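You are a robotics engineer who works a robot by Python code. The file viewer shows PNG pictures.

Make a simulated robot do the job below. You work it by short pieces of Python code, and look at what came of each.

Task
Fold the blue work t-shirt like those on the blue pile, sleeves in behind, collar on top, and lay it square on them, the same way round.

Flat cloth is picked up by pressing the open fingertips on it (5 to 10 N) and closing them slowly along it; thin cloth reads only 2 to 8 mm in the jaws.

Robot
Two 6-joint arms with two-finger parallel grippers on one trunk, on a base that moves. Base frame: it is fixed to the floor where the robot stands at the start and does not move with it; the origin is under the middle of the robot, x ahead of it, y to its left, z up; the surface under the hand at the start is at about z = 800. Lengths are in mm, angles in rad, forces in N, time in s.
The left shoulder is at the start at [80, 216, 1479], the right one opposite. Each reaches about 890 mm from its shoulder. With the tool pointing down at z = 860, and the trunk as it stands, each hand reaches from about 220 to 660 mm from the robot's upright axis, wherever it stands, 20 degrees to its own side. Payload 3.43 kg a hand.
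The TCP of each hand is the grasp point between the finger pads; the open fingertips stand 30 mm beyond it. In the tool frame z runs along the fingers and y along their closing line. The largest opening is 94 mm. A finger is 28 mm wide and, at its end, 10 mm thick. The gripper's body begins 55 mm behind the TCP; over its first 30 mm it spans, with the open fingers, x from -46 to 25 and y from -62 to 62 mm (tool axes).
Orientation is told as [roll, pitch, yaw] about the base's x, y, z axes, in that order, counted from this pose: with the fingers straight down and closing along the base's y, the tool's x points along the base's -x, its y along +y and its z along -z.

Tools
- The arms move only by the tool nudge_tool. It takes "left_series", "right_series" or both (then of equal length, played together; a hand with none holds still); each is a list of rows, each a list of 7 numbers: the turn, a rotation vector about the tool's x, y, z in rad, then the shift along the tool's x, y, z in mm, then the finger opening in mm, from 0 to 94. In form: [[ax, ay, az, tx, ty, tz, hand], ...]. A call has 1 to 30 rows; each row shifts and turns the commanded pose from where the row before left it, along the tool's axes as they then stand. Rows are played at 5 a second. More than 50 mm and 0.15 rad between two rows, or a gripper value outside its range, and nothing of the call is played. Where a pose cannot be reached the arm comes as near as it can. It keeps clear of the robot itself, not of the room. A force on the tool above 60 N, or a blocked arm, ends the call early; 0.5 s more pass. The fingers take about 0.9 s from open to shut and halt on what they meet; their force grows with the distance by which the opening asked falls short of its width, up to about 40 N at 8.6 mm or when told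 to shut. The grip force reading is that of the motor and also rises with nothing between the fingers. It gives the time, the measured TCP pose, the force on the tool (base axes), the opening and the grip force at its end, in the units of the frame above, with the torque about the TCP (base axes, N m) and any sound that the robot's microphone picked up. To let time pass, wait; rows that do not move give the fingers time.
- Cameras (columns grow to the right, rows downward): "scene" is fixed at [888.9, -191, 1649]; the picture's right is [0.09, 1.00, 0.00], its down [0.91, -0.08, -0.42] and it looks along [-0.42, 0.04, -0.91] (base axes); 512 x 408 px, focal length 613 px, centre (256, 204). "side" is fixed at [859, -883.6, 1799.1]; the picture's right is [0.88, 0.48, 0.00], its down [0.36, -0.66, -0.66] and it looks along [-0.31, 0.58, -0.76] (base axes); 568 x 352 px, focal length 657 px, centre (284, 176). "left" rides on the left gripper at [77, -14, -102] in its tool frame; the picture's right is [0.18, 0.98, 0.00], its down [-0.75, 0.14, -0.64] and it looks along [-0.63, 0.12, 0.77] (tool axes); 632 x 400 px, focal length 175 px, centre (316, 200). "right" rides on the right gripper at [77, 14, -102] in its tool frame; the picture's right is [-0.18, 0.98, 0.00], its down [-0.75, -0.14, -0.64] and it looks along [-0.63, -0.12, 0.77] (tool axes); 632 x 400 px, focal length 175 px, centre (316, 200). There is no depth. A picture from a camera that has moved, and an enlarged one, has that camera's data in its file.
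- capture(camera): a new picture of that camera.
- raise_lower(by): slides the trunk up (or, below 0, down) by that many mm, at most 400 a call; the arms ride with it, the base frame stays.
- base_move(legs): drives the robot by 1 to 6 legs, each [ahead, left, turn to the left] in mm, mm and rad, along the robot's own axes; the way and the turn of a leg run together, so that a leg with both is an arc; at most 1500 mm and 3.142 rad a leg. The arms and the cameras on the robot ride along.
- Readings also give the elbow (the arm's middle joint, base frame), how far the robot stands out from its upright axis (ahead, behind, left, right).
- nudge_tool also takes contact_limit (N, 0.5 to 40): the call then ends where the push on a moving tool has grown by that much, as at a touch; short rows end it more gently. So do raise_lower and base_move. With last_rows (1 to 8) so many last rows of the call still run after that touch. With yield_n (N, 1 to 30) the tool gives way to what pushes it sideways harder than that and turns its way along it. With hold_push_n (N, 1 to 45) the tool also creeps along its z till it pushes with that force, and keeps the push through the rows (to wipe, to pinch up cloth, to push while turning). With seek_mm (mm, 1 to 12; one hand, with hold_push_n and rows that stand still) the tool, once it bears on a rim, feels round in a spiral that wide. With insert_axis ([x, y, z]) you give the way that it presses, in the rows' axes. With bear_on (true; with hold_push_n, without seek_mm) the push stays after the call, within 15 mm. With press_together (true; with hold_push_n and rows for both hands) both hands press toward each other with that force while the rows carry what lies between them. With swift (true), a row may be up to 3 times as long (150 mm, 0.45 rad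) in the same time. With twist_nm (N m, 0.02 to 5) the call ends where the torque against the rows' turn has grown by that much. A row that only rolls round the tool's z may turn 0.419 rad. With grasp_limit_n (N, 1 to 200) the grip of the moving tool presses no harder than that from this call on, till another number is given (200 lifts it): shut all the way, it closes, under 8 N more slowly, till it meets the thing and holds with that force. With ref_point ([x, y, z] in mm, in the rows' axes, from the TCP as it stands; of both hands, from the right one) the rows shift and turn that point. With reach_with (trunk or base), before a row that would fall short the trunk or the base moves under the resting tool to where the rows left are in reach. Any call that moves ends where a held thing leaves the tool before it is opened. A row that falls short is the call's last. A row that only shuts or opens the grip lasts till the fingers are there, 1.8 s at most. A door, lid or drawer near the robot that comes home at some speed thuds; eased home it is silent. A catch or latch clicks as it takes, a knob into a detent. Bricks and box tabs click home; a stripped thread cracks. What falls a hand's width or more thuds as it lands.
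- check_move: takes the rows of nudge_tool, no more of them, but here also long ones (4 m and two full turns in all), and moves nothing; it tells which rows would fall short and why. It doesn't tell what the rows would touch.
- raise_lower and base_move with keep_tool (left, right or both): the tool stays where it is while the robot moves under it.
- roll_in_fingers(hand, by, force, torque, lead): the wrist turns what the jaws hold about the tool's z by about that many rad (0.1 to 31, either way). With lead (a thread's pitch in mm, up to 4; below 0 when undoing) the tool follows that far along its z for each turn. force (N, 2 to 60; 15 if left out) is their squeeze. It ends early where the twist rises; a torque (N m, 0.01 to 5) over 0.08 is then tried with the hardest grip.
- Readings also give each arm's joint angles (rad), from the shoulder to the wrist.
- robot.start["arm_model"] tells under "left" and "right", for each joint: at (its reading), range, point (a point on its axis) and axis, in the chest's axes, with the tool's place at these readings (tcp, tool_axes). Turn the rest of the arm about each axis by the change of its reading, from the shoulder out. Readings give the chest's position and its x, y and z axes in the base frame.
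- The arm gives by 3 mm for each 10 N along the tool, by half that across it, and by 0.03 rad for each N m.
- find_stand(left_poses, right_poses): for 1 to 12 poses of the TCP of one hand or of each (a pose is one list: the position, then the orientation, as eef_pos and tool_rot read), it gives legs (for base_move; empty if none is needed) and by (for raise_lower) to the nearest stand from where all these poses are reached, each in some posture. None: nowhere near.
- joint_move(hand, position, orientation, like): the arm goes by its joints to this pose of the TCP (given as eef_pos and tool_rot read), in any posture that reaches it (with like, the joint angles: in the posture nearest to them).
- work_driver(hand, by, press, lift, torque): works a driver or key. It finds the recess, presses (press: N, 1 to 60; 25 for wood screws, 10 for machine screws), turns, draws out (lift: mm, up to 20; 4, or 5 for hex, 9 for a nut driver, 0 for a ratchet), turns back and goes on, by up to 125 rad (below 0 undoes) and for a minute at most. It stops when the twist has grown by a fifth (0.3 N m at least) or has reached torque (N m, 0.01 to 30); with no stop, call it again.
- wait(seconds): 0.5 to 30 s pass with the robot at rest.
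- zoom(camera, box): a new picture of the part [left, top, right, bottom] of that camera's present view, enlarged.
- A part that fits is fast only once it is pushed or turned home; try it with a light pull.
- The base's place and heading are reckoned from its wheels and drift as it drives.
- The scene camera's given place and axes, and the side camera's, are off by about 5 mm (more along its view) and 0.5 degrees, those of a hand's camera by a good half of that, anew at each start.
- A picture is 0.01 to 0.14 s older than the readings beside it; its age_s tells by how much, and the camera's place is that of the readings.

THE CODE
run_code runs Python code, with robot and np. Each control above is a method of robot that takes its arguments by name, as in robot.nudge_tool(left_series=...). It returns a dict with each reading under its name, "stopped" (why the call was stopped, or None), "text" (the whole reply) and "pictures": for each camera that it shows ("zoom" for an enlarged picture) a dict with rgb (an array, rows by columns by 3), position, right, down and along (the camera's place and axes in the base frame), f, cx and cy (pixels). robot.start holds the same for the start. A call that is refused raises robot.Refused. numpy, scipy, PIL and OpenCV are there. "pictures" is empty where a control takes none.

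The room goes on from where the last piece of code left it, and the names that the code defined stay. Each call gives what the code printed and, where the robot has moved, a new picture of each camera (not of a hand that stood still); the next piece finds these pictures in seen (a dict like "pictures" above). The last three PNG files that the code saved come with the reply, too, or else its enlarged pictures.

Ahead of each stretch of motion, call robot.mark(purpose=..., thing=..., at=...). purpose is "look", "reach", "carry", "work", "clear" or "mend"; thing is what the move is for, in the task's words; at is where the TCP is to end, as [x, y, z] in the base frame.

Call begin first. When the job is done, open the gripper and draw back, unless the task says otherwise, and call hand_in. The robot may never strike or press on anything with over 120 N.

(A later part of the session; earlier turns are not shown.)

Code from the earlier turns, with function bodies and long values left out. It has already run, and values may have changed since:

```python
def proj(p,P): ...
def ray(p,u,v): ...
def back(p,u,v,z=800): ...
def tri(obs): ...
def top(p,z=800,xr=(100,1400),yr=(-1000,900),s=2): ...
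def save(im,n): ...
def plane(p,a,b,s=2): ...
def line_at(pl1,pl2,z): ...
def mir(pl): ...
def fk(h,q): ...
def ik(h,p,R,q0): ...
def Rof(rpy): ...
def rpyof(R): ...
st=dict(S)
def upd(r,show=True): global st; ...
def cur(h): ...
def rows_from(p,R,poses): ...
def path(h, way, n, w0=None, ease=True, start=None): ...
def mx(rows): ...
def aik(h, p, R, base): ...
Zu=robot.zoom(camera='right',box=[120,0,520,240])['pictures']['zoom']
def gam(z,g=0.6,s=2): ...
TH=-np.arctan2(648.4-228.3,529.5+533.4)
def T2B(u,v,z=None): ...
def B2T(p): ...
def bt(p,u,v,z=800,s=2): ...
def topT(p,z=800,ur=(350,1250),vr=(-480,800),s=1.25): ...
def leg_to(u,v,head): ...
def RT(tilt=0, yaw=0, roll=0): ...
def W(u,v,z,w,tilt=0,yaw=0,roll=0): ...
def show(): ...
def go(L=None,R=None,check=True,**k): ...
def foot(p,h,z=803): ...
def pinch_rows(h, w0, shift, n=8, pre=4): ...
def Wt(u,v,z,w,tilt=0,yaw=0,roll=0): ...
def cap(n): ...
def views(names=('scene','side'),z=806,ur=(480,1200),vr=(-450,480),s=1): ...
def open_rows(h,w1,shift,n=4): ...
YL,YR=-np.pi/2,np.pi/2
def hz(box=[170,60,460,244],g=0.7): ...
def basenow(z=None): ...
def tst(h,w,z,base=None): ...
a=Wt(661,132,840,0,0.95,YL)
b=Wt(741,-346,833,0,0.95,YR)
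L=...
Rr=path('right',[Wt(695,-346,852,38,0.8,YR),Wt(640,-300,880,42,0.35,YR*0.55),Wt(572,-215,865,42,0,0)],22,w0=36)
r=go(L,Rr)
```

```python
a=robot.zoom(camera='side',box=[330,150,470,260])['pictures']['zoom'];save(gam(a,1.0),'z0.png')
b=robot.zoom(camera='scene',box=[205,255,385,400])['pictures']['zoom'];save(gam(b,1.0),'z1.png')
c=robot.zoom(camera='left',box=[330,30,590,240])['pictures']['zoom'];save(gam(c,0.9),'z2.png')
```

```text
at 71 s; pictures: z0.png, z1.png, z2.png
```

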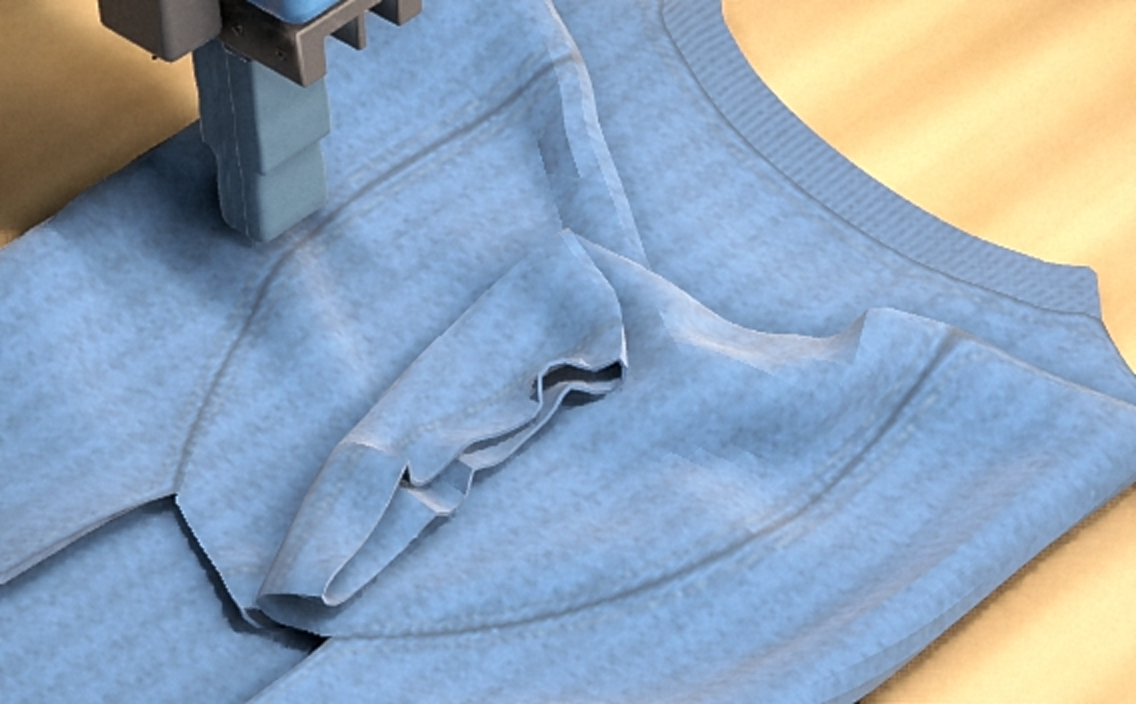

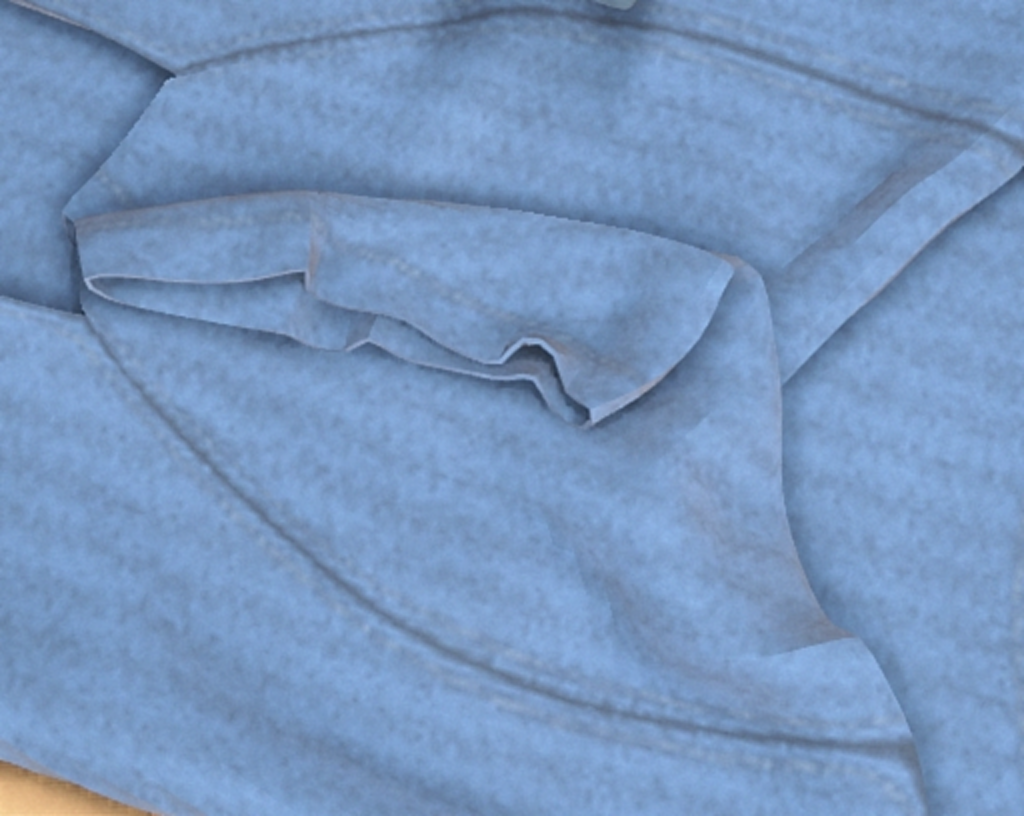

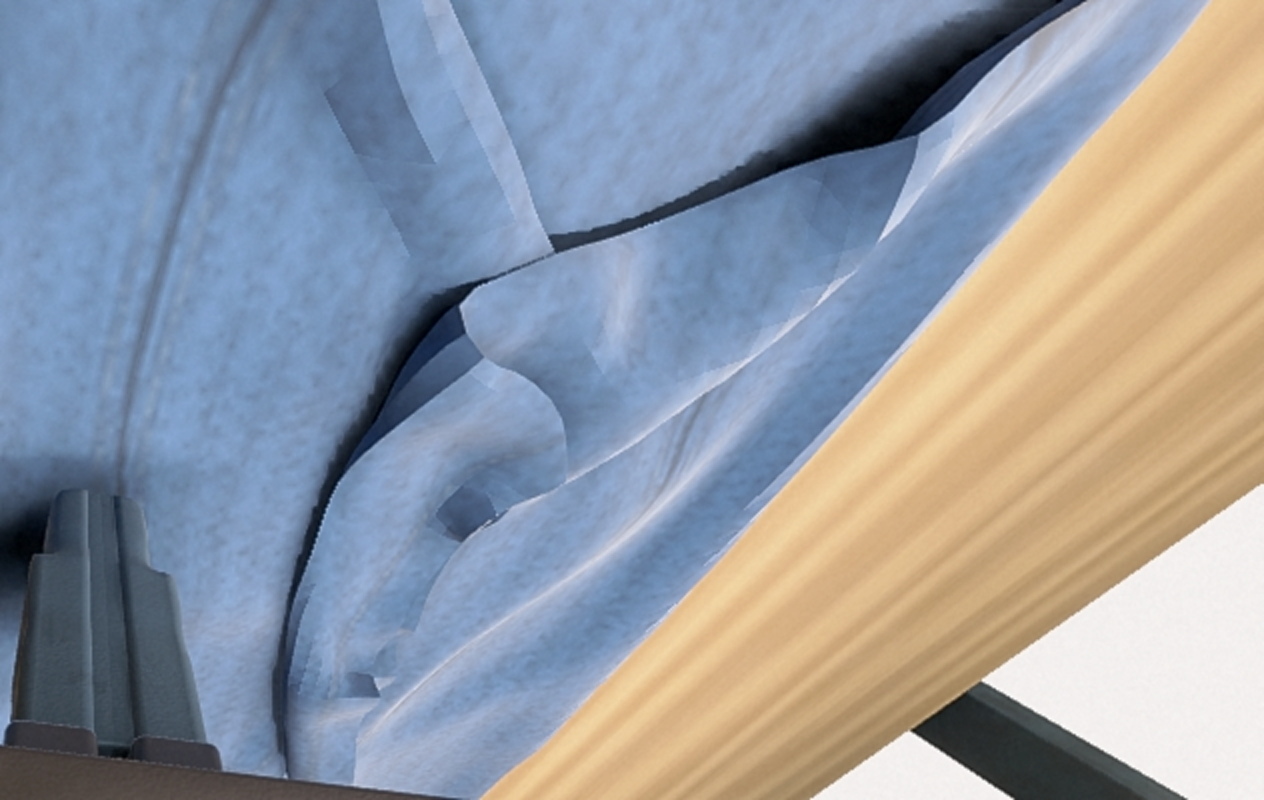

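```python
print('cuff tip',B2T(tri([(a,625/2,385/2),(b,592/2,425/2)])[0]),'crease',B2T(tri([(a,567/2,232/2),(b,735/2,260/2)])[0]),'armpit',B2T(tri([(a,178/2,493/2),(b,175/2,75/2)])[0]))
L=path('left',[Wt(600,110,865,20,0.15,YL*0.85),Wt(720,-60,885,42,0.05,YL*0.35),Wt(760,-215,865,42,0,0)],14,w0=14)
print(mx(L))
robot.mark(purpose='reach',thing='hem of the blue work t-shirt',at=T2B(760,-333,834).tolist())
r=go(L)
if r:
    upd(robot.raise_lower(by=85),False)
    upd(robot.base_move(legs=[leg_to(243,-222,0)]));show()
    print(B2T(st['robot x, y, heading'][:2]))
    save(topT(cap('left'),806,(480,900),(-450,-50),0.6),'t0.png');save(topT(cap('right'),806,(480,900),(-450,-50),0.6),'t1.png')
```

```text
cuff tip [691.69598682 164.07323735 822.87987676] crease [644.86851248 187.26907929 832.10547891] armpit [632.58331027  40.54072202 814.96831431]
(np.float64(0.142), np.float64(40.6))
t 73.9 stopped None
  left [628.5, -480.2, 894.4] [0.0, -0.002, -0.372] F [0.3, 0.0, 0.8] w 42.2 g 0.1 elb [461.0, -208.0, 1084.0]
  right [453.1, -410.7, 895.1] [-0.002, 0.0, -0.375] F [1.1, -2.5, 0.8] w 41.7 g 0.1 elb [149.0, -413.0, 1004.0]
   left joints allow a turn about the tool's z of: [3.665, -2.269]
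   trunk travel left (down, up): [-701.0, 139.0]
   robot x, y, heading: [189.1, -182.8, -0.371]
   stands out: [570.0, 390.0, 360.0, 340.0]
   chest position: [186.9, -183.5, 1366.1]
 T left [ 761.  -215.6  894.4] tip [ 761.1 -215.6  864.4] F [0.3 0.1 0.8] w 42.2
 T right [ 572.3 -215.4  895.1] tip [ 572.3 -215.5  865.1] F [ 1.9 -1.9  0.8] w 41.7
t 77.4 stopped None
  left [582.0, -593.6, 979.6] [0.004, -0.003, -0.379] F [-0.5, -0.4, -0.1] w 42.2 g 0.1 elb [416.0, -320.0, 1172.0]
  right [407.2, -523.3, 980.2] [-0.002, 0.0, -0.381] F [1.8, 1.9, 2.8] w 41.7 g 0.0 elb [102.0, -524.0, 1092.0]
   trunk travel left (down, up): [-786.0, 54.0]
   robot x, y, heading: [144.3, -289.8, -0.376]
   stands out: [570.0, 390.0, 330.0, 370.0]
   chest position: [142.0, -295.3, 1454.0]
 T left [ 759.4 -338.1  979.6] tip [ 759.5 -338.   949.6] F [-0.3 -0.6 -0.1] w 42.2
 T right [ 571.  -337.   980.2] tip [ 571.  -337.1  950.2] F [1.  2.4 2.8] w 41.7
[ 240.72039787 -216.47221542]
at 77 s; pictures: scene, right, left, side, t0.png, t1.png
```

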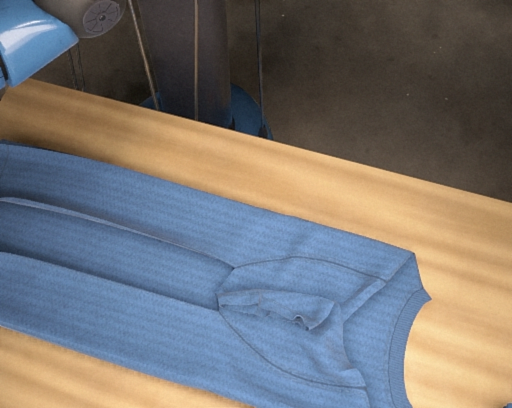

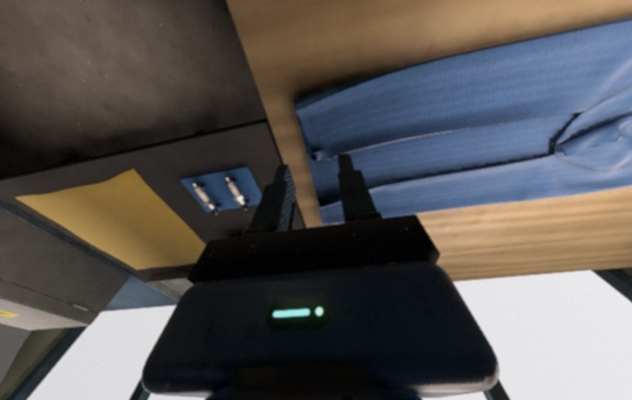

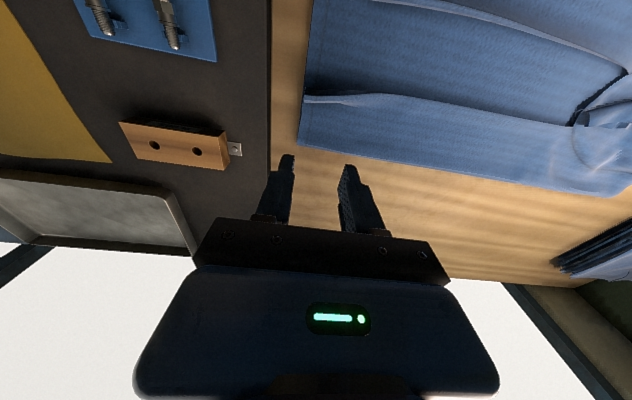

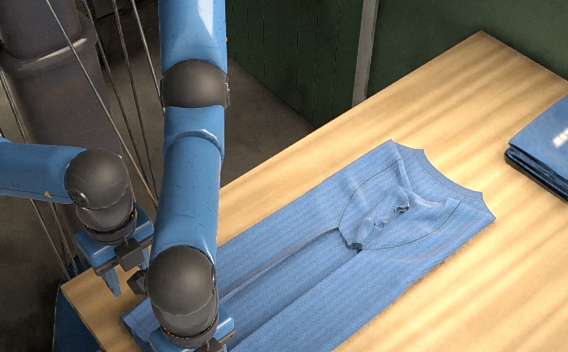

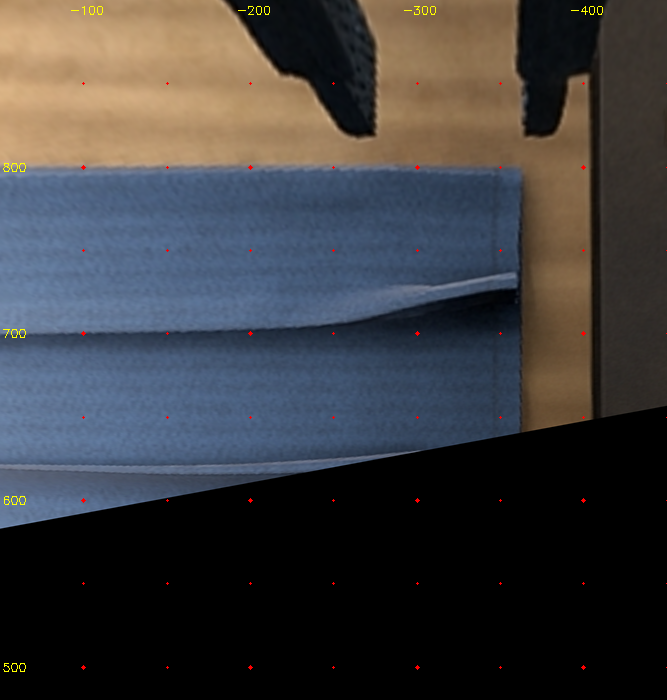

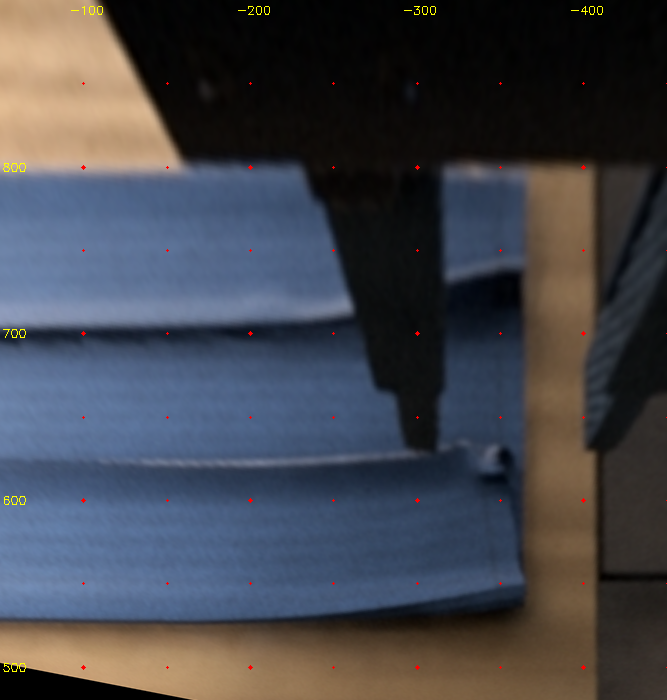

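```python
L=path('left',[Wt(764,-328,840,44),Wt(764,-328,808,44)],7,w0=42)
Rr=path('right',[Wt(572,-327,840,44),Wt(572,-327,808,44)],7,w0=42)
print(mx(L),mx(Rr))
r=go(L,Rr)
if r:
    robot.mark(purpose='work',thing='pinch up the hem of the blue work t-shirt',at=T2B(764,-312,835).tolist())
    r=go(pinch_rows('left',44,(0,16),n=7),pinch_rows('right',44,(0,16),n=7),check=False,hold_push_n=8)
    hz()
```

```text
(np.float64(0.001), np.float64(25.3)) (np.float64(0.001), np.float64(25.4))
t 80.3 stopped None
  left [589.9, -584.6, 838.7] [-0.003, 0.0, -0.379] F [1.0, -0.7, 1.4] w 44.0 g 0.0 elb [449.0, -362.0, 1226.0]
  right [412.1, -513.4, 838.0] [-0.002, -0.002, -0.381] F [1.3, -1.5, 4.0] w 43.5 g 0.1 elb [96.0, -525.0, 1092.0]
   left joints allow a turn about the tool's z of: [3.491, -2.269]
   right joints allow a turn about the tool's z of: [2.443, -3.316]
   trunk travel left (down, up): [-786.0, 54.0]
   robot x, y, heading: [144.4, -289.5, -0.376]
   stands out: [580.0, 390.0, 330.0, 370.0]
   chest position: [142.7, -293.9, 1454.0]
 T left [ 763.5 -326.8  838.7] tip [ 763.5 -326.9  808.7] F [ 1.2 -0.3  1.4] w 44.0
 T right [ 572. -326.  838.] tip [ 572. -326.  808.] F [ 1.8 -0.9  4. ] w 43.5
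t 81.0 stopped None
  left [590.0, -583.7, 837.0] [-0.003, -0.002, -0.379] F [0.7, -1.3, 2.2] w 44.0 g 0.1 elb [451.0, -365.0, 1230.0]
  right [412.0, -513.5, 836.2] [-0.002, -0.002, -0.381] F [1.4, -0.9, 4.6] w 43.5 g 0.0 elb [97.0, -525.0, 1092.0]
   left hand out of reach, approached as far as the arm can: row 2 (row 2: the arm is stretched; short by 0.0 mm and 0.0 rad)
   left joints allow a turn about the tool's z of: [0.175, 0.0]
   right joints allow a turn about the tool's z of: [2.443, -3.316]
   trunk travel left (down, up): [-786.0, 54.0]
   robot x, y, heading: [144.4, -289.5, -0.376]
   stands out: [580.0, 390.0, 330.0, 370.0]
   chest position: [142.5, -293.9, 1454.1]
 T left [ 763.2 -326.   837. ] tip [ 763.3 -326.1  807. ] F [ 1.1 -1.   2.2] w 44.0
 T right [ 571.9 -326.1  836.2] tip [ 572.  -326.2  806.2] F [ 1.6 -0.3  4.6] w 43.5
at 81 s; pictures: scene, right, left, side, z0.png
```

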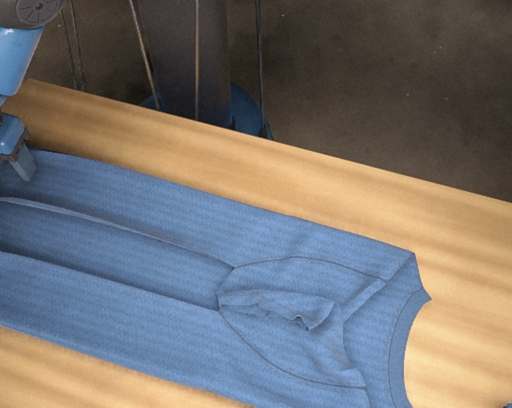

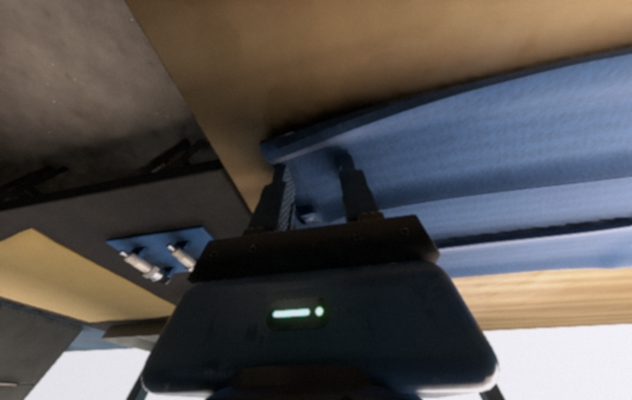

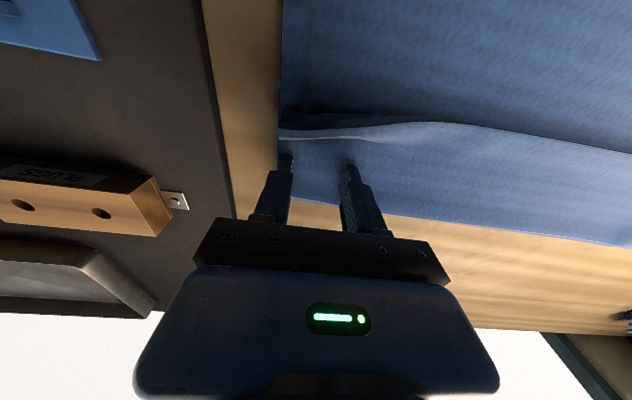

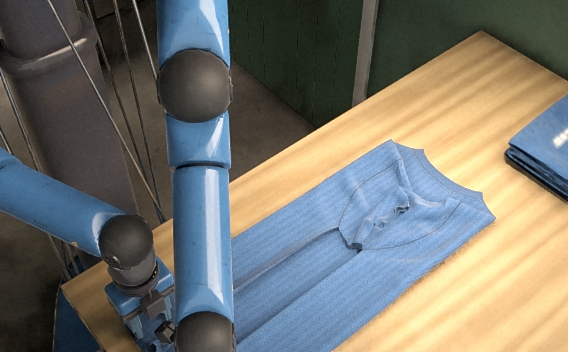

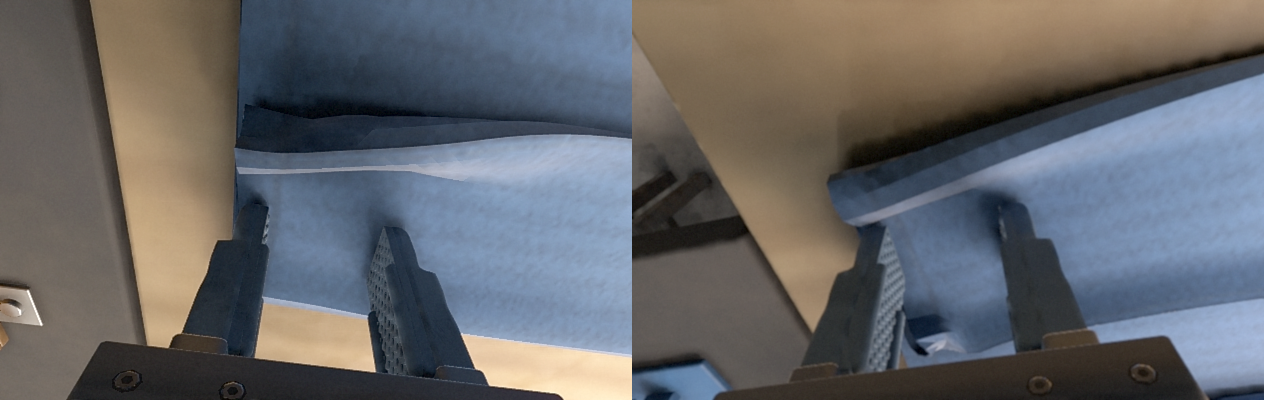

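```python
upd(robot.raise_lower(by=-20,keep_tool='both'),False);show()
r=go(pinch_rows('left',44,(0,16),n=7),pinch_rows('right',44,(0,16),n=7),check=False,hold_push_n=8)
hz()
```

```text
T left [ 763.4 -326.1  837.1] tip [ 763.4 -326.2  807.1] F [ 1.  -0.6  2. ] w 44.0
 T right [ 572.  -326.1  836.3] tip [ 572.1 -326.1  806.3] F [ 1.6 -0.1  4.5] w 43.5
t 81.9 stopped None
  left [589.5, -583.3, 836.4] [-0.003, -0.002, -0.379] F [0.9, -1.2, 2.9] w 44.0 g 0.0 elb [452.0, -368.0, 1234.0]
  right [412.1, -513.5, 835.7] [-0.002, -0.002, -0.381] F [0.8, -0.5, 5.3] w 43.5 g 0.1 elb [97.0, -525.0, 1092.0]
   left hand out of reach, approached as far as the arm can: row 1 (row 1: the arm is stretched; short by 0.0 mm and 0.0 rad)
   left joints allow a turn about the tool's z of: [0.524, 0.0]
   right joints allow a turn about the tool's z of: [2.443, -3.316]
   trunk travel left (down, up): [-786.0, 54.0]
   robot x, y, heading: [144.4, -289.5, -0.376]
   stands out: [580.0, 390.0, 330.0, 370.0]
   chest position: [142.5, -293.8, 1454.1]
 T left [ 762.6 -325.8  836.4] tip [ 762.7 -325.9  806.4] F [ 1.3 -0.8  2.9] w 44.0
 T right [ 572.  -326.1  835.7] tip [ 572.1 -326.1  805.7] F [ 0.9 -0.2  5.3] w 43.5
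at 82 s; pictures: scene, side, z0.png
```

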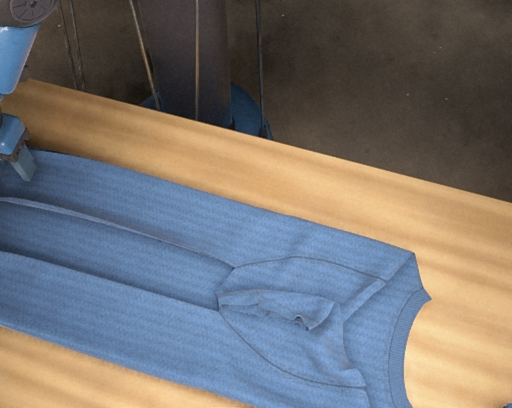

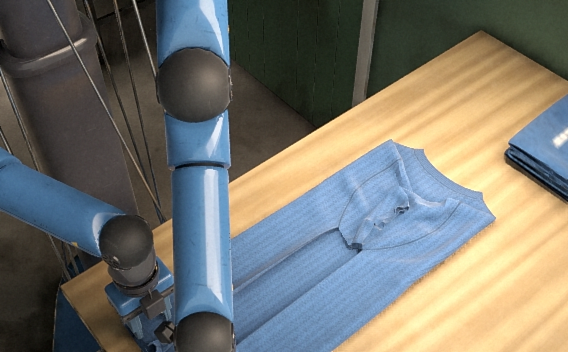

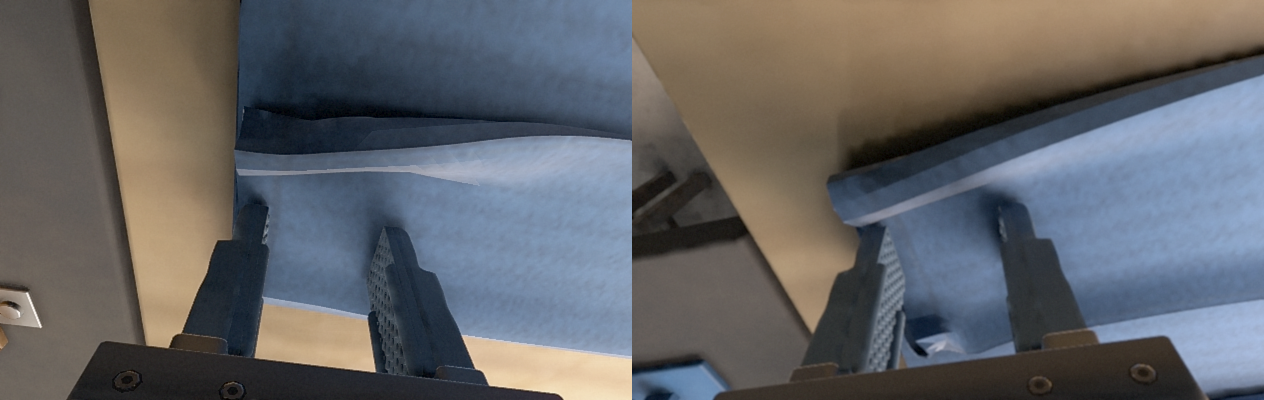

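```python
robot.mark(purpose='mend',thing='hem of the blue work t-shirt',at=T2B(763,-327,837).tolist())
r=go(path('left',[Wt(763,-327,829,44)],2,ease=False),path('right',[Wt(572,-326,828,44)],2,ease=False))
if r:
    upd(robot.raise_lower(by=-21));show()
    if st['chest position'][2]<1440:
        robot.mark(purpose='work',thing='pinch up the hem of the blue work t-shirt',at=T2B(764,-312,835).tolist())
        r=go(pinch_rows('left',44,(0,16),n=7),pinch_rows('right',44,(0,16),n=7),check=False,hold_push_n=8)
        hz()
```

```text
NOT RUN: left hand would fall short: row 2 (row 2: joint 3 at its end (1 is at the shoulder); short by 12.0 mm and 0.0 rad; another posture of the arm reaches the last pose; with reach_with the robot looks for a place from which the rows are in reach)
at 82 s; pictures: scene, side
```

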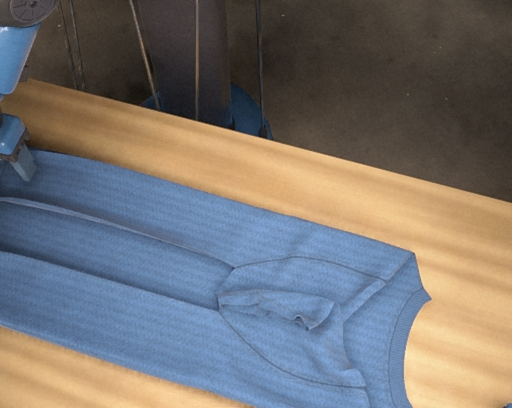

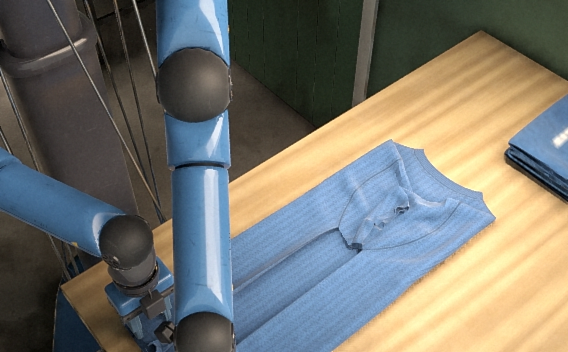

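```python
print(st['left_joint angles'],st['right_joint angles'])
for name,way,n in [('up22 1',[Wt(763,-327,829,44)],1),('up40 1',[Wt(763,-327,847,44)],1),('up10',[Wt(763,-327,816,44)],1),('up22 6',[Wt(763,-327,829,44)],6),('up4',[Wt(763,-327,810,44)],1)]:
    print(name,robot.check_move(left_series=path('left',way,n,ease=False))['text'])
print(tst('left',Wt(763,-327,829,44),1454))
```

```text
[-0.627, 0.822, 0.0, 0.218, 0.002, -1.037, 0.623] [-0.415, -0.215, 0.0, 1.74, -0.002, -1.525, 0.419]
up22 1 left hand would fall short: row 1 (row 1: joint 3 at its end (1 is at the shoulder); short by 12.0 mm and 0.0 rad; another posture of the arm reaches the last pose; with reach_with the robot looks for a place from which the rows are in reach)
up40 1 left hand would fall short: row 1 (row 1: joint 3 at its end (1 is at the shoulder); short by 31.0 mm and 0.0 rad; another posture of the arm reaches the last pose; with reach_with the robot looks for a place from which the rows are in reach)
up10 every row is in reach
up22 6 left hand would fall short: row 4, 6 (row 4: joint 3 at its end (1 is at the shoulder); short by 5.0 mm and 0.0 rad; another posture of the arm reaches the last pose; with reach_with the robot looks for a place from which the rows are in reach)
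up4 every row is in reach
ok=True D=672 q1=-0.63 q2=0.68 q4=0.59 q6=1.27 ez=1194
at 82 s; pictures: scene, side
```

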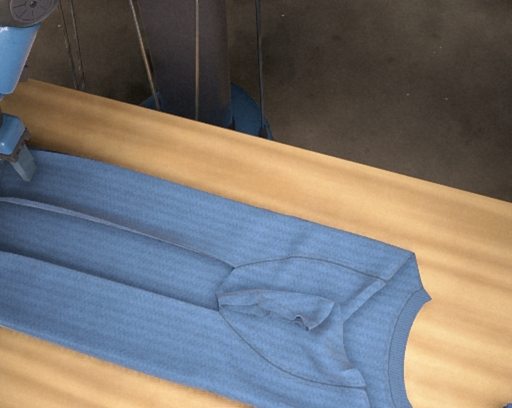

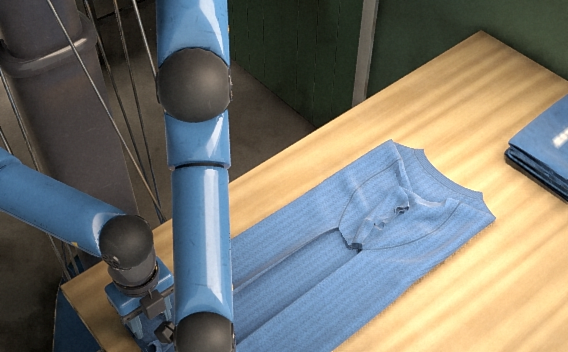

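```python
robot.mark(purpose='mend',thing='hem of the blue work t-shirt',at=T2B(763,-327,837).tolist())
w=Wt(763,-327,829,44)
upd(robot.joint_move(hand='left',position=w[0].tolist(),orientation=rpyof(w[1]).tolist(),like=[-0.63,0.68,0,0.59,0,-1.27,0.63]));print(st['left_joint angles'])
if st['left_joint angles'][3]>0.4:
    go(R=path('right',[Wt(572,-326,829,44)],1,ease=False))
    upd(robot.raise_lower(by=-21));show()
    hz()
```

```text
t 83.2 stopped None
  left [589.4, -584.0, 858.8] [-0.003, -0.002, -0.379] F [-0.1, -0.5, -1.3] w 44.0 g 0.1 elb [432.0, -337.0, 1193.0]
  right [412.1, -513.4, 835.8] [-0.002, -0.002, -0.381] F [1.0, -0.8, 5.0] w 43.5 g 0.1 elb [97.0, -525.0, 1092.0]
   trunk travel left (down, up): [-786.0, 54.0]
   robot x, y, heading: [144.4, -289.5, -0.376]
   stands out: [580.0, 390.0, 330.0, 370.0]
   chest position: [142.4, -293.7, 1454.3]
[-0.627, 0.668, 0.0, 0.604, 0.002, -1.269, 0.625]
t 83.8 stopped None
  left [589.5, -584.3, 858.7] [-0.003, 0.0, -0.379] F [-0.1, -0.4, -1.3] w 44.0 g 0.0 elb [433.0, -337.0, 1193.0]
  right [411.8, -513.9, 858.3] [0.007, 0.002, -0.37] F [1.2, -0.7, 1.1] w 43.5 g 0.1 elb [93.0, -525.0, 1093.0]
   right joints allow a turn about the tool's z of: [2.443, -3.316]
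   trunk travel left (down, up): [-786.0, 54.0]
   robot x, y, heading: [144.4, -289.5, -0.376]
   stands out: [580.0, 390.0, 330.0, 370.0]
   chest position: [142.5, -293.9, 1454.2]
 T left [ 763.  -326.7  858.7] tip [ 763.  -326.8  828.7] F [ 0.1 -0.4 -1.3] w 44.0
 T right [ 571.9 -326.6  858.3] tip [ 571.8 -326.3  828.3] F [ 1.4 -0.2  1.1] w 43.5
t 84.7 stopped None
  left [589.3, -584.1, 837.9] [-0.003, 0.0, -0.379] F [-0.4, -0.7, -0.1] w 44.0 g 0.2 elb [433.0, -337.0, 1173.0]
  right [411.7, -514.0, 837.6] [0.005, 0.002, -0.372] F [1.6, 0.7, 3.5] w 43.5 g 0.0 elb [94.0, -525.0, 1073.0]
   trunk travel left (down, up): [-765.0, 75.0]
   robot x, y, heading: [144.4, -289.5, -0.376]
   stands out: [580.0, 390.0, 330.0, 370.0]
   chest position: [142.4, -293.8, 1434.1]
 T left [ 762.7 -326.6  837.9] tip [ 762.7 -326.7  807.9] F [-0.1 -0.8 -0.1] w 44.0
 T right [ 571.8 -326.7  837.6] tip [ 571.7 -326.5  807.6] F [1.2 1.2 3.5] w 43.5
at 85 s; pictures: scene, side, z0.png
```

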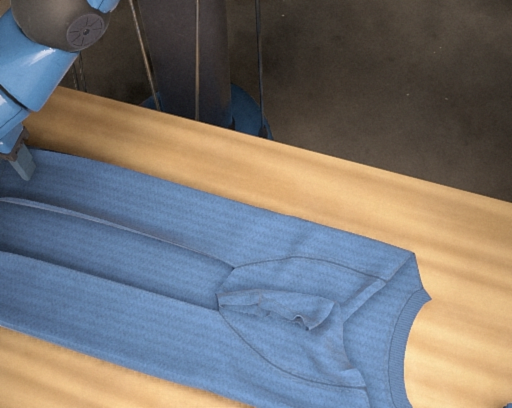

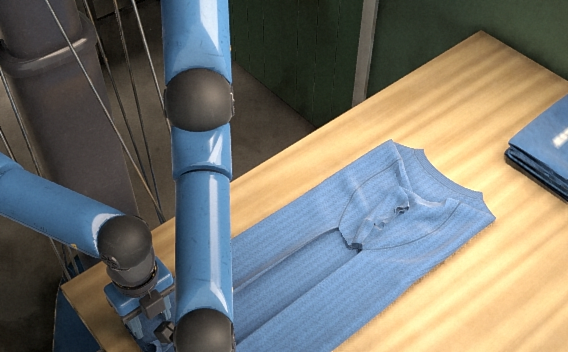

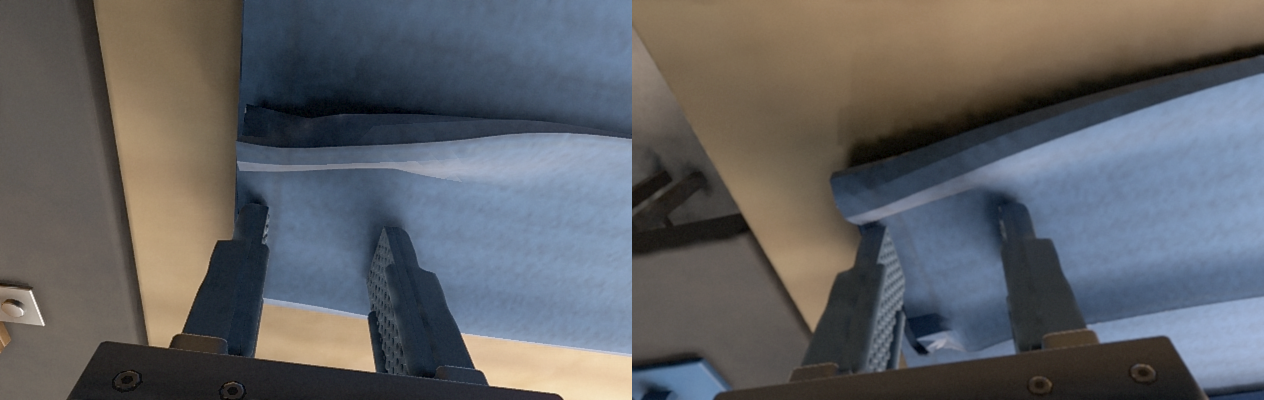

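```python
robot.mark(purpose='work',thing='pinch up the hem of the blue work t-shirt',at=T2B(764,-312,835).tolist())
r=go(pinch_rows('left',44,(0,16),n=7,pre=5),pinch_rows('right',44,(0,16),n=7,pre=5),check=False,hold_push_n=8)
hz()
```

```text
t 87.7 stopped None
  left [595.5, -572.1, 834.8] [-0.009, -0.003, -0.379] F [-1.3, -2.8, 7.2] w 8.7 g 15.2 elb [432.0, -326.0, 1164.0]
  right [416.5, -499.4, 836.0] [-0.002, -0.004, -0.374] F [0.6, -3.2, 9.2] w 8.3 g 12.7 elb [100.0, -527.0, 1072.0]
   left joints allow a turn about the tool's z of: [3.491, -2.269]
   right joints allow a turn about the tool's z of: [2.443, -3.316]
   trunk travel left (down, up): [-765.0, 75.0]
   robot x, y, heading: [144.4, -289.6, -0.376]
   stands out: [580.0, 390.0, 330.0, 370.0]
   chest position: [141.1, -293.9, 1434.1]
 T left [ 764.1 -313.2  834.8] tip [ 764.2 -313.4  804.8] F [-0.2 -3.1  7.2] w 8.7
 T right [ 570.9 -311.3  836. ] tip [ 571.  -311.4  806. ] F [ 1.7 -2.8  9.2] w 8.3
at 88 s; pictures: scene, right, left, side, z0.png
```

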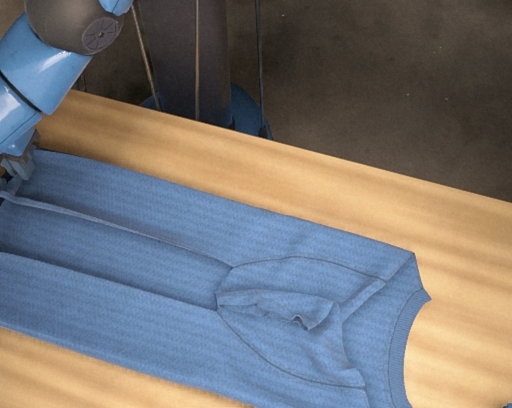

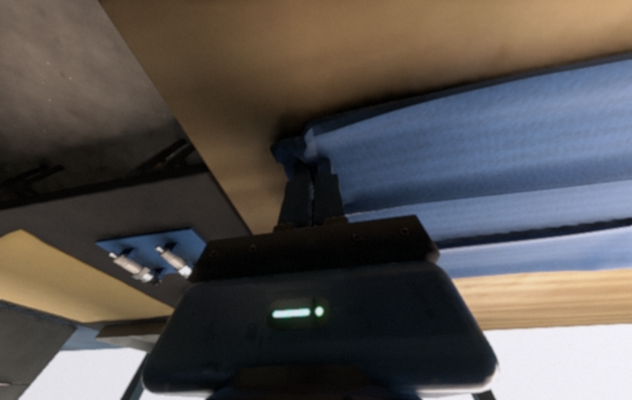

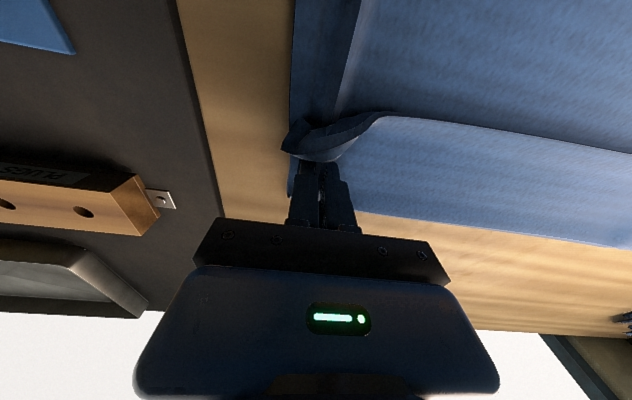

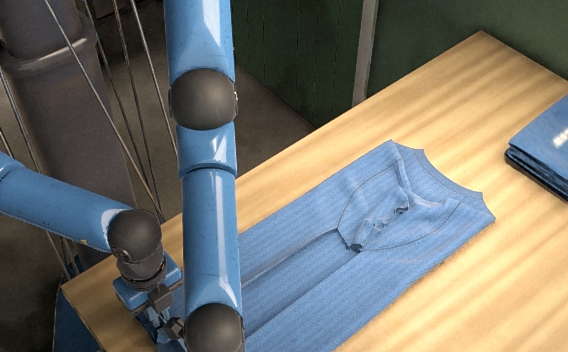

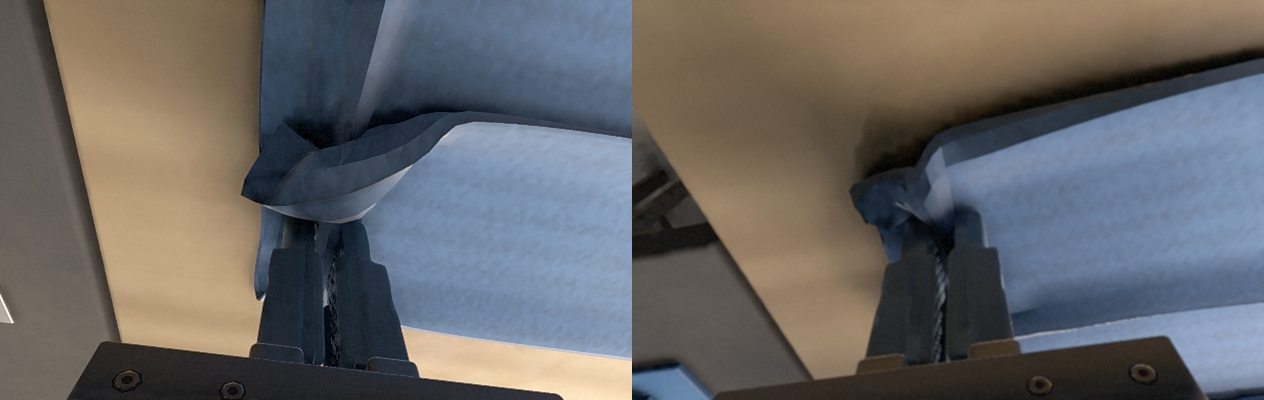

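```python
for h,u in(('left',764),('right',571)):
    print(h,tst(h,Wt(u,-235,963,0,0.12),None))
    for bv in(180,200,220):
        b=(*T2B(241,bv),TH,1434)
        for ro in(-0.6,-0.8,-0.95): print('  ',bv,ro,tst(h,Wt(u,227,850,0,0.0,0,ro),None,b))
L=path('left',[Wt(764,-303,860,0,0.02),Wt(764,-272,925,0,0.06),Wt(764,-235,963,0,0.1)],9)
Rr=path('right',[Wt(571,-302,860,0,0.02),Wt(571,-271,925,0,0.08),Wt(571,-235,963,0,0.16)],9)
robot.mark(purpose='work',thing='fold the hem of the blue work t-shirt up to the collar',at=T2B(764,248,872).tolist())
r=go(L,Rr)
```

```text
left ok=True D=532 q1=-0.5 q2=0.38 q4=1.58 q6=1.85 ez=1111
   180 -0.6 ok=True D=592 q1=-0.08 q2=0.26 q4=1.27 q6=1.49 ez=1093
   180 -0.8 ok=True D=611 q1=-0.0 q2=0.28 q4=1.15 q6=1.47 ez=1095
   180 -0.95 ok=True D=630 q1=0.05 q2=0.31 q4=1.02 q6=1.47 ez=1100
   200 -0.6 ok=True D=593 q1=-0.13 q2=0.27 q4=1.26 q6=1.47 ez=1094
   200 -0.8 ok=True D=611 q1=-0.05 q2=0.28 q4=1.15 q6=1.44 ez=1096
   200 -0.95 ok=True D=630 q1=0.01 q2=0.3 q4=1.02 q6=1.43 ez=1099
   220 -0.6 ok=True D=595 q1=-0.17 q2=0.28 q4=1.25 q6=1.44 ez=1095
   220 -0.8 ok=True D=612 q1=-0.09 q2=0.28 q4=1.14 q6=1.41 ez=1096
   220 -0.95 ok=True D=630 q1=-0.04 q2=0.31 q4=1.02 q6=1.4 ez=1100
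right ok=False D=384 q1=0.73 q2=-0.08 q4=2.17 q6=2.0 ez=1070
   180 -0.6 ok=False D=609 q1=1.01 q2=0.33 q4=1.16 q6=2.0 ez=1104
   180 -0.8 ok=False D=652 q1=1.04 q2=0.48 q4=0.83 q6=2.01 ez=1130
   180 -0.95 ok=False D=685
   200 -0.6 ok=False D=596 q1=0.98 q2=0.28 q4=1.24 q6=2.01 ez=1096
   200 -0.8 ok=False D=639 q1=1.02 q2=0.41 q4=0.95 q6=2.04 ez=1117
   200 -0.95 ok=False D=672 q1=1.05 q2=0.56 q4=0.6 q6=2.0 ez=1147
   220 -0.6 ok=False D=584 q1=0.96 q2=0.23 q4=1.32 q6=2.03 ez=1089
   220 -0.8 ok=False D=626 q1=1.0 q2=0.35 q4=1.05 q6=2.06 ez=1106
   220 -0.95 ok=False D=659 q1=1.03 q2=0.47 q4=0.76 q6=2.05 ez=1127
t 90.0 stopped None
  left [621.4, -496.8, 988.9] [0.01, -0.096, -0.374] F [-0.9, -1.2, -0.1] w 8.7 g 14.2 elb [405.0, -254.0, 1112.0]
  right [442.4, -427.0, 990.7] [0.007, -0.15, -0.374] F [1.0, -1.9, 1.2] w 8.3 g 11.9 elb [138.0, -524.0, 1070.0]
   left joints allow a turn about the tool's z of: [3.491, -2.443]
   right joints allow a turn about the tool's z of: [0.524, -3.316]
   trunk travel left (down, up): [-765.0, 75.0]
   robot x, y, heading: [144.4, -289.5, -0.376]
   stands out: [560.0, 390.0, 330.0, 370.0]
   chest position: [142.9, -293.6, 1434.1]
 T left [ 760.5 -233.6  988.9] tip [ 763.4 -233.3  959. ] F [-0.4 -1.4 -0.1] w 8.7
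 T right [ 568.4 -234.5  990.7] tip [ 572.9 -234.3  961. ] F [ 1.6 -1.4  1.2] w 8.3
at 90 s; pictures: scene, right, left, side
```

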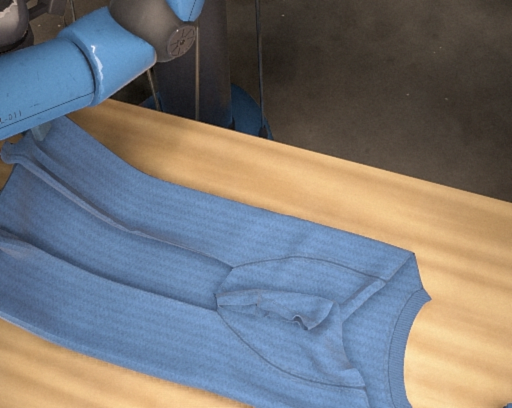

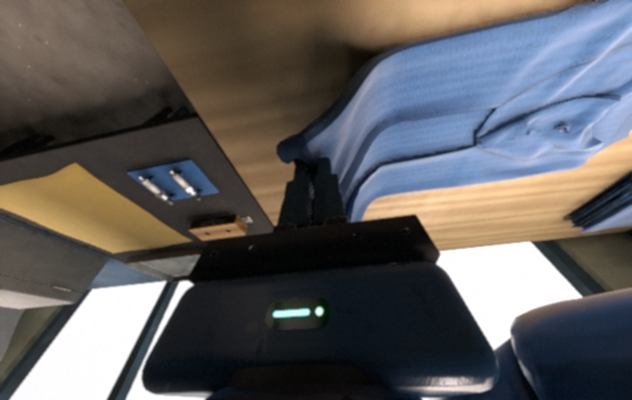

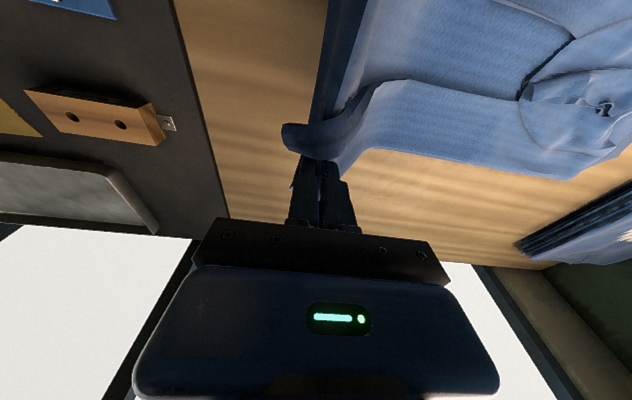

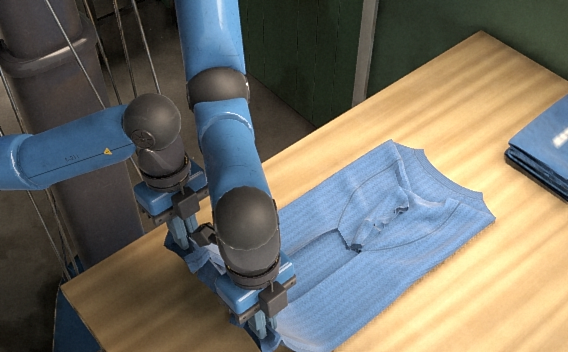

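```python
upd(robot.base_move(legs=[leg_to(241,60,0)]));show()
print(B2T(st['robot x, y, heading'][:2]))
```

```text
t 93.2 stopped None
  left [723.1, -236.0, 989.0] [0.009, -0.098, -0.37] F [0.2, -0.7, 0.0] w 8.7 g 14.2 elb [506.0, 6.0, 1112.0]
  right [543.7, -166.7, 990.9] [0.004, -0.15, -0.37] F [0.8, 0.2, 1.9] w 8.3 g 12.1 elb [240.0, -264.0, 1070.0]
   trunk travel left (down, up): [-766.0, 74.0]
   robot x, y, heading: [246.3, -36.5, -0.37]
   stands out: [560.0, 390.0, 350.0, 360.0]
   chest position: [244.3, -33.8, 1434.1]
 T left [759.2  46.3 989. ] tip [762.2  46.6 959.1] F [ 0.4 -0.6  0. ] w 8.7
 T right [566.9  44.8 990.9] tip [571.4  45.  961.2] F [0.7 0.5 1.9] w 8.3
[242.47422992  56.587877  ]
at 93 s; pictures: scene, right, left, side
```

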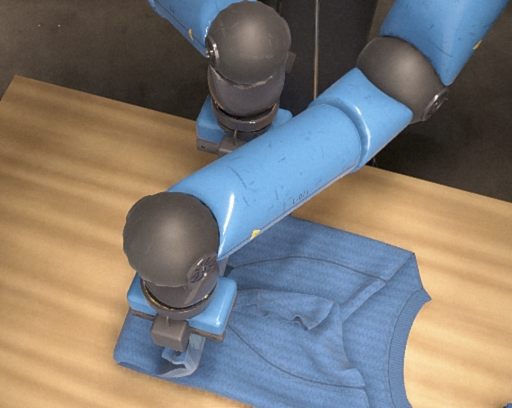

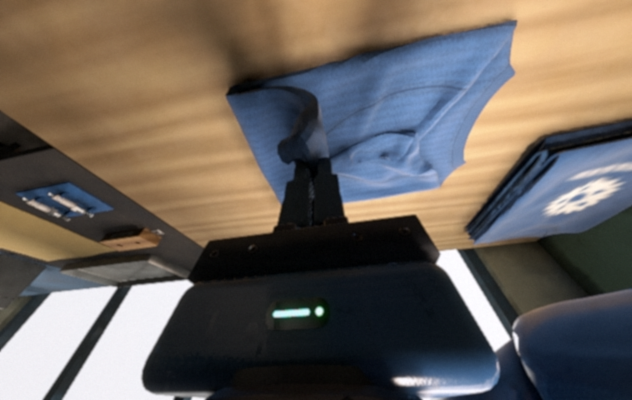

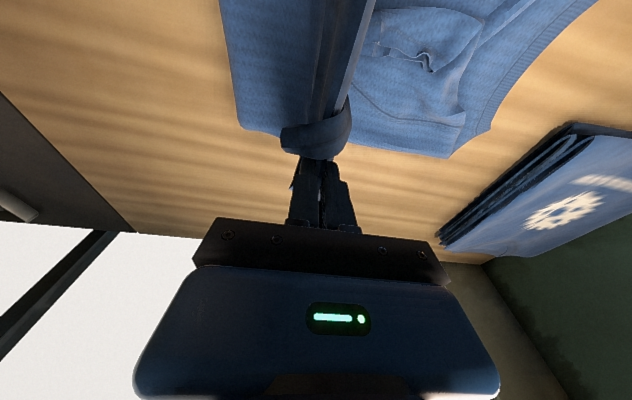

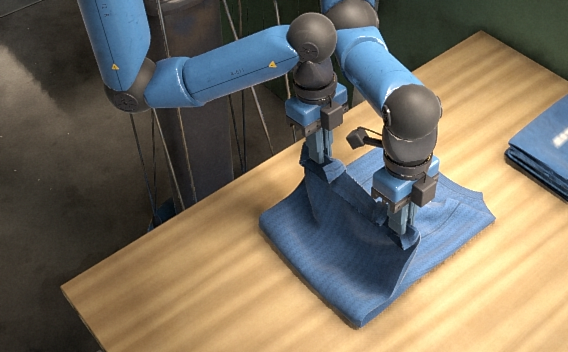

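```python
upd(robot.base_move(legs=[leg_to(241,180,0)]),False);show()
L=path('left',[Wt(763,200,915,0,0.08,0,-0.3),Wt(764,218,850,0,0.03,0,-0.5)],7)
Rr=path('right',[Wt(571,200,915,0,0.12,0,-0.12),Wt(571,218,850,0,0.05,0,-0.2)],7)
print(mx(L),mx(Rr))
r=go(L,Rr)
if r: views(('scene','side','right'),812,(380,1000),(-200,500),0.8)
```

```text
T left [758.9 165.4 989.1] tip [761.9 165.7 959.2] F [ 0.1 -0.6 -0.6] w 8.7
 T right [566.7 165.1 991. ] tip [571.2 165.2 961.3] F [-0.4 -2.2  2.5] w 8.3
(np.float64(0.095), np.float64(24.9)) (np.float64(0.046), np.float64(21.9))
t 97.3 stopped None
  left [795.1, -66.0, 875.7] [-0.497, -0.026, -0.365] F [0.5, -0.1, -0.2] w 8.0 g 11.3 elb [550.0, 186.0, 1092.0]
  right [611.6, -2.9, 879.4] [-0.199, -0.051, -0.367] F [2.1, -0.2, 3.1] w 8.2 g 10.9 elb [339.0, -120.0, 1076.0]
   left joints allow a turn about the tool's z of: [3.142, -2.793]
   right joints allow a turn about the tool's z of: [2.094, -3.84]
   trunk travel left (down, up): [-766.0, 74.0]
   robot x, y, heading: [286.5, 79.5, -0.379]
   stands out: [570.0, 390.0, 370.0, 350.0]
   chest position: [288.6, 77.9, 1434.1]
 T left [763.7 230.9 875.7] tip [764.5 216.6 849.3] F [ 0.5  0.1 -0.2] w 8.0
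 T right [569.9 222.1 879.4] tip [571.4 216.2 850. ] F [2.  0.6 3.1] w 8.2
at 97 s; pictures: scene, right, left, side, t0.png, t1.png, t2.png
```

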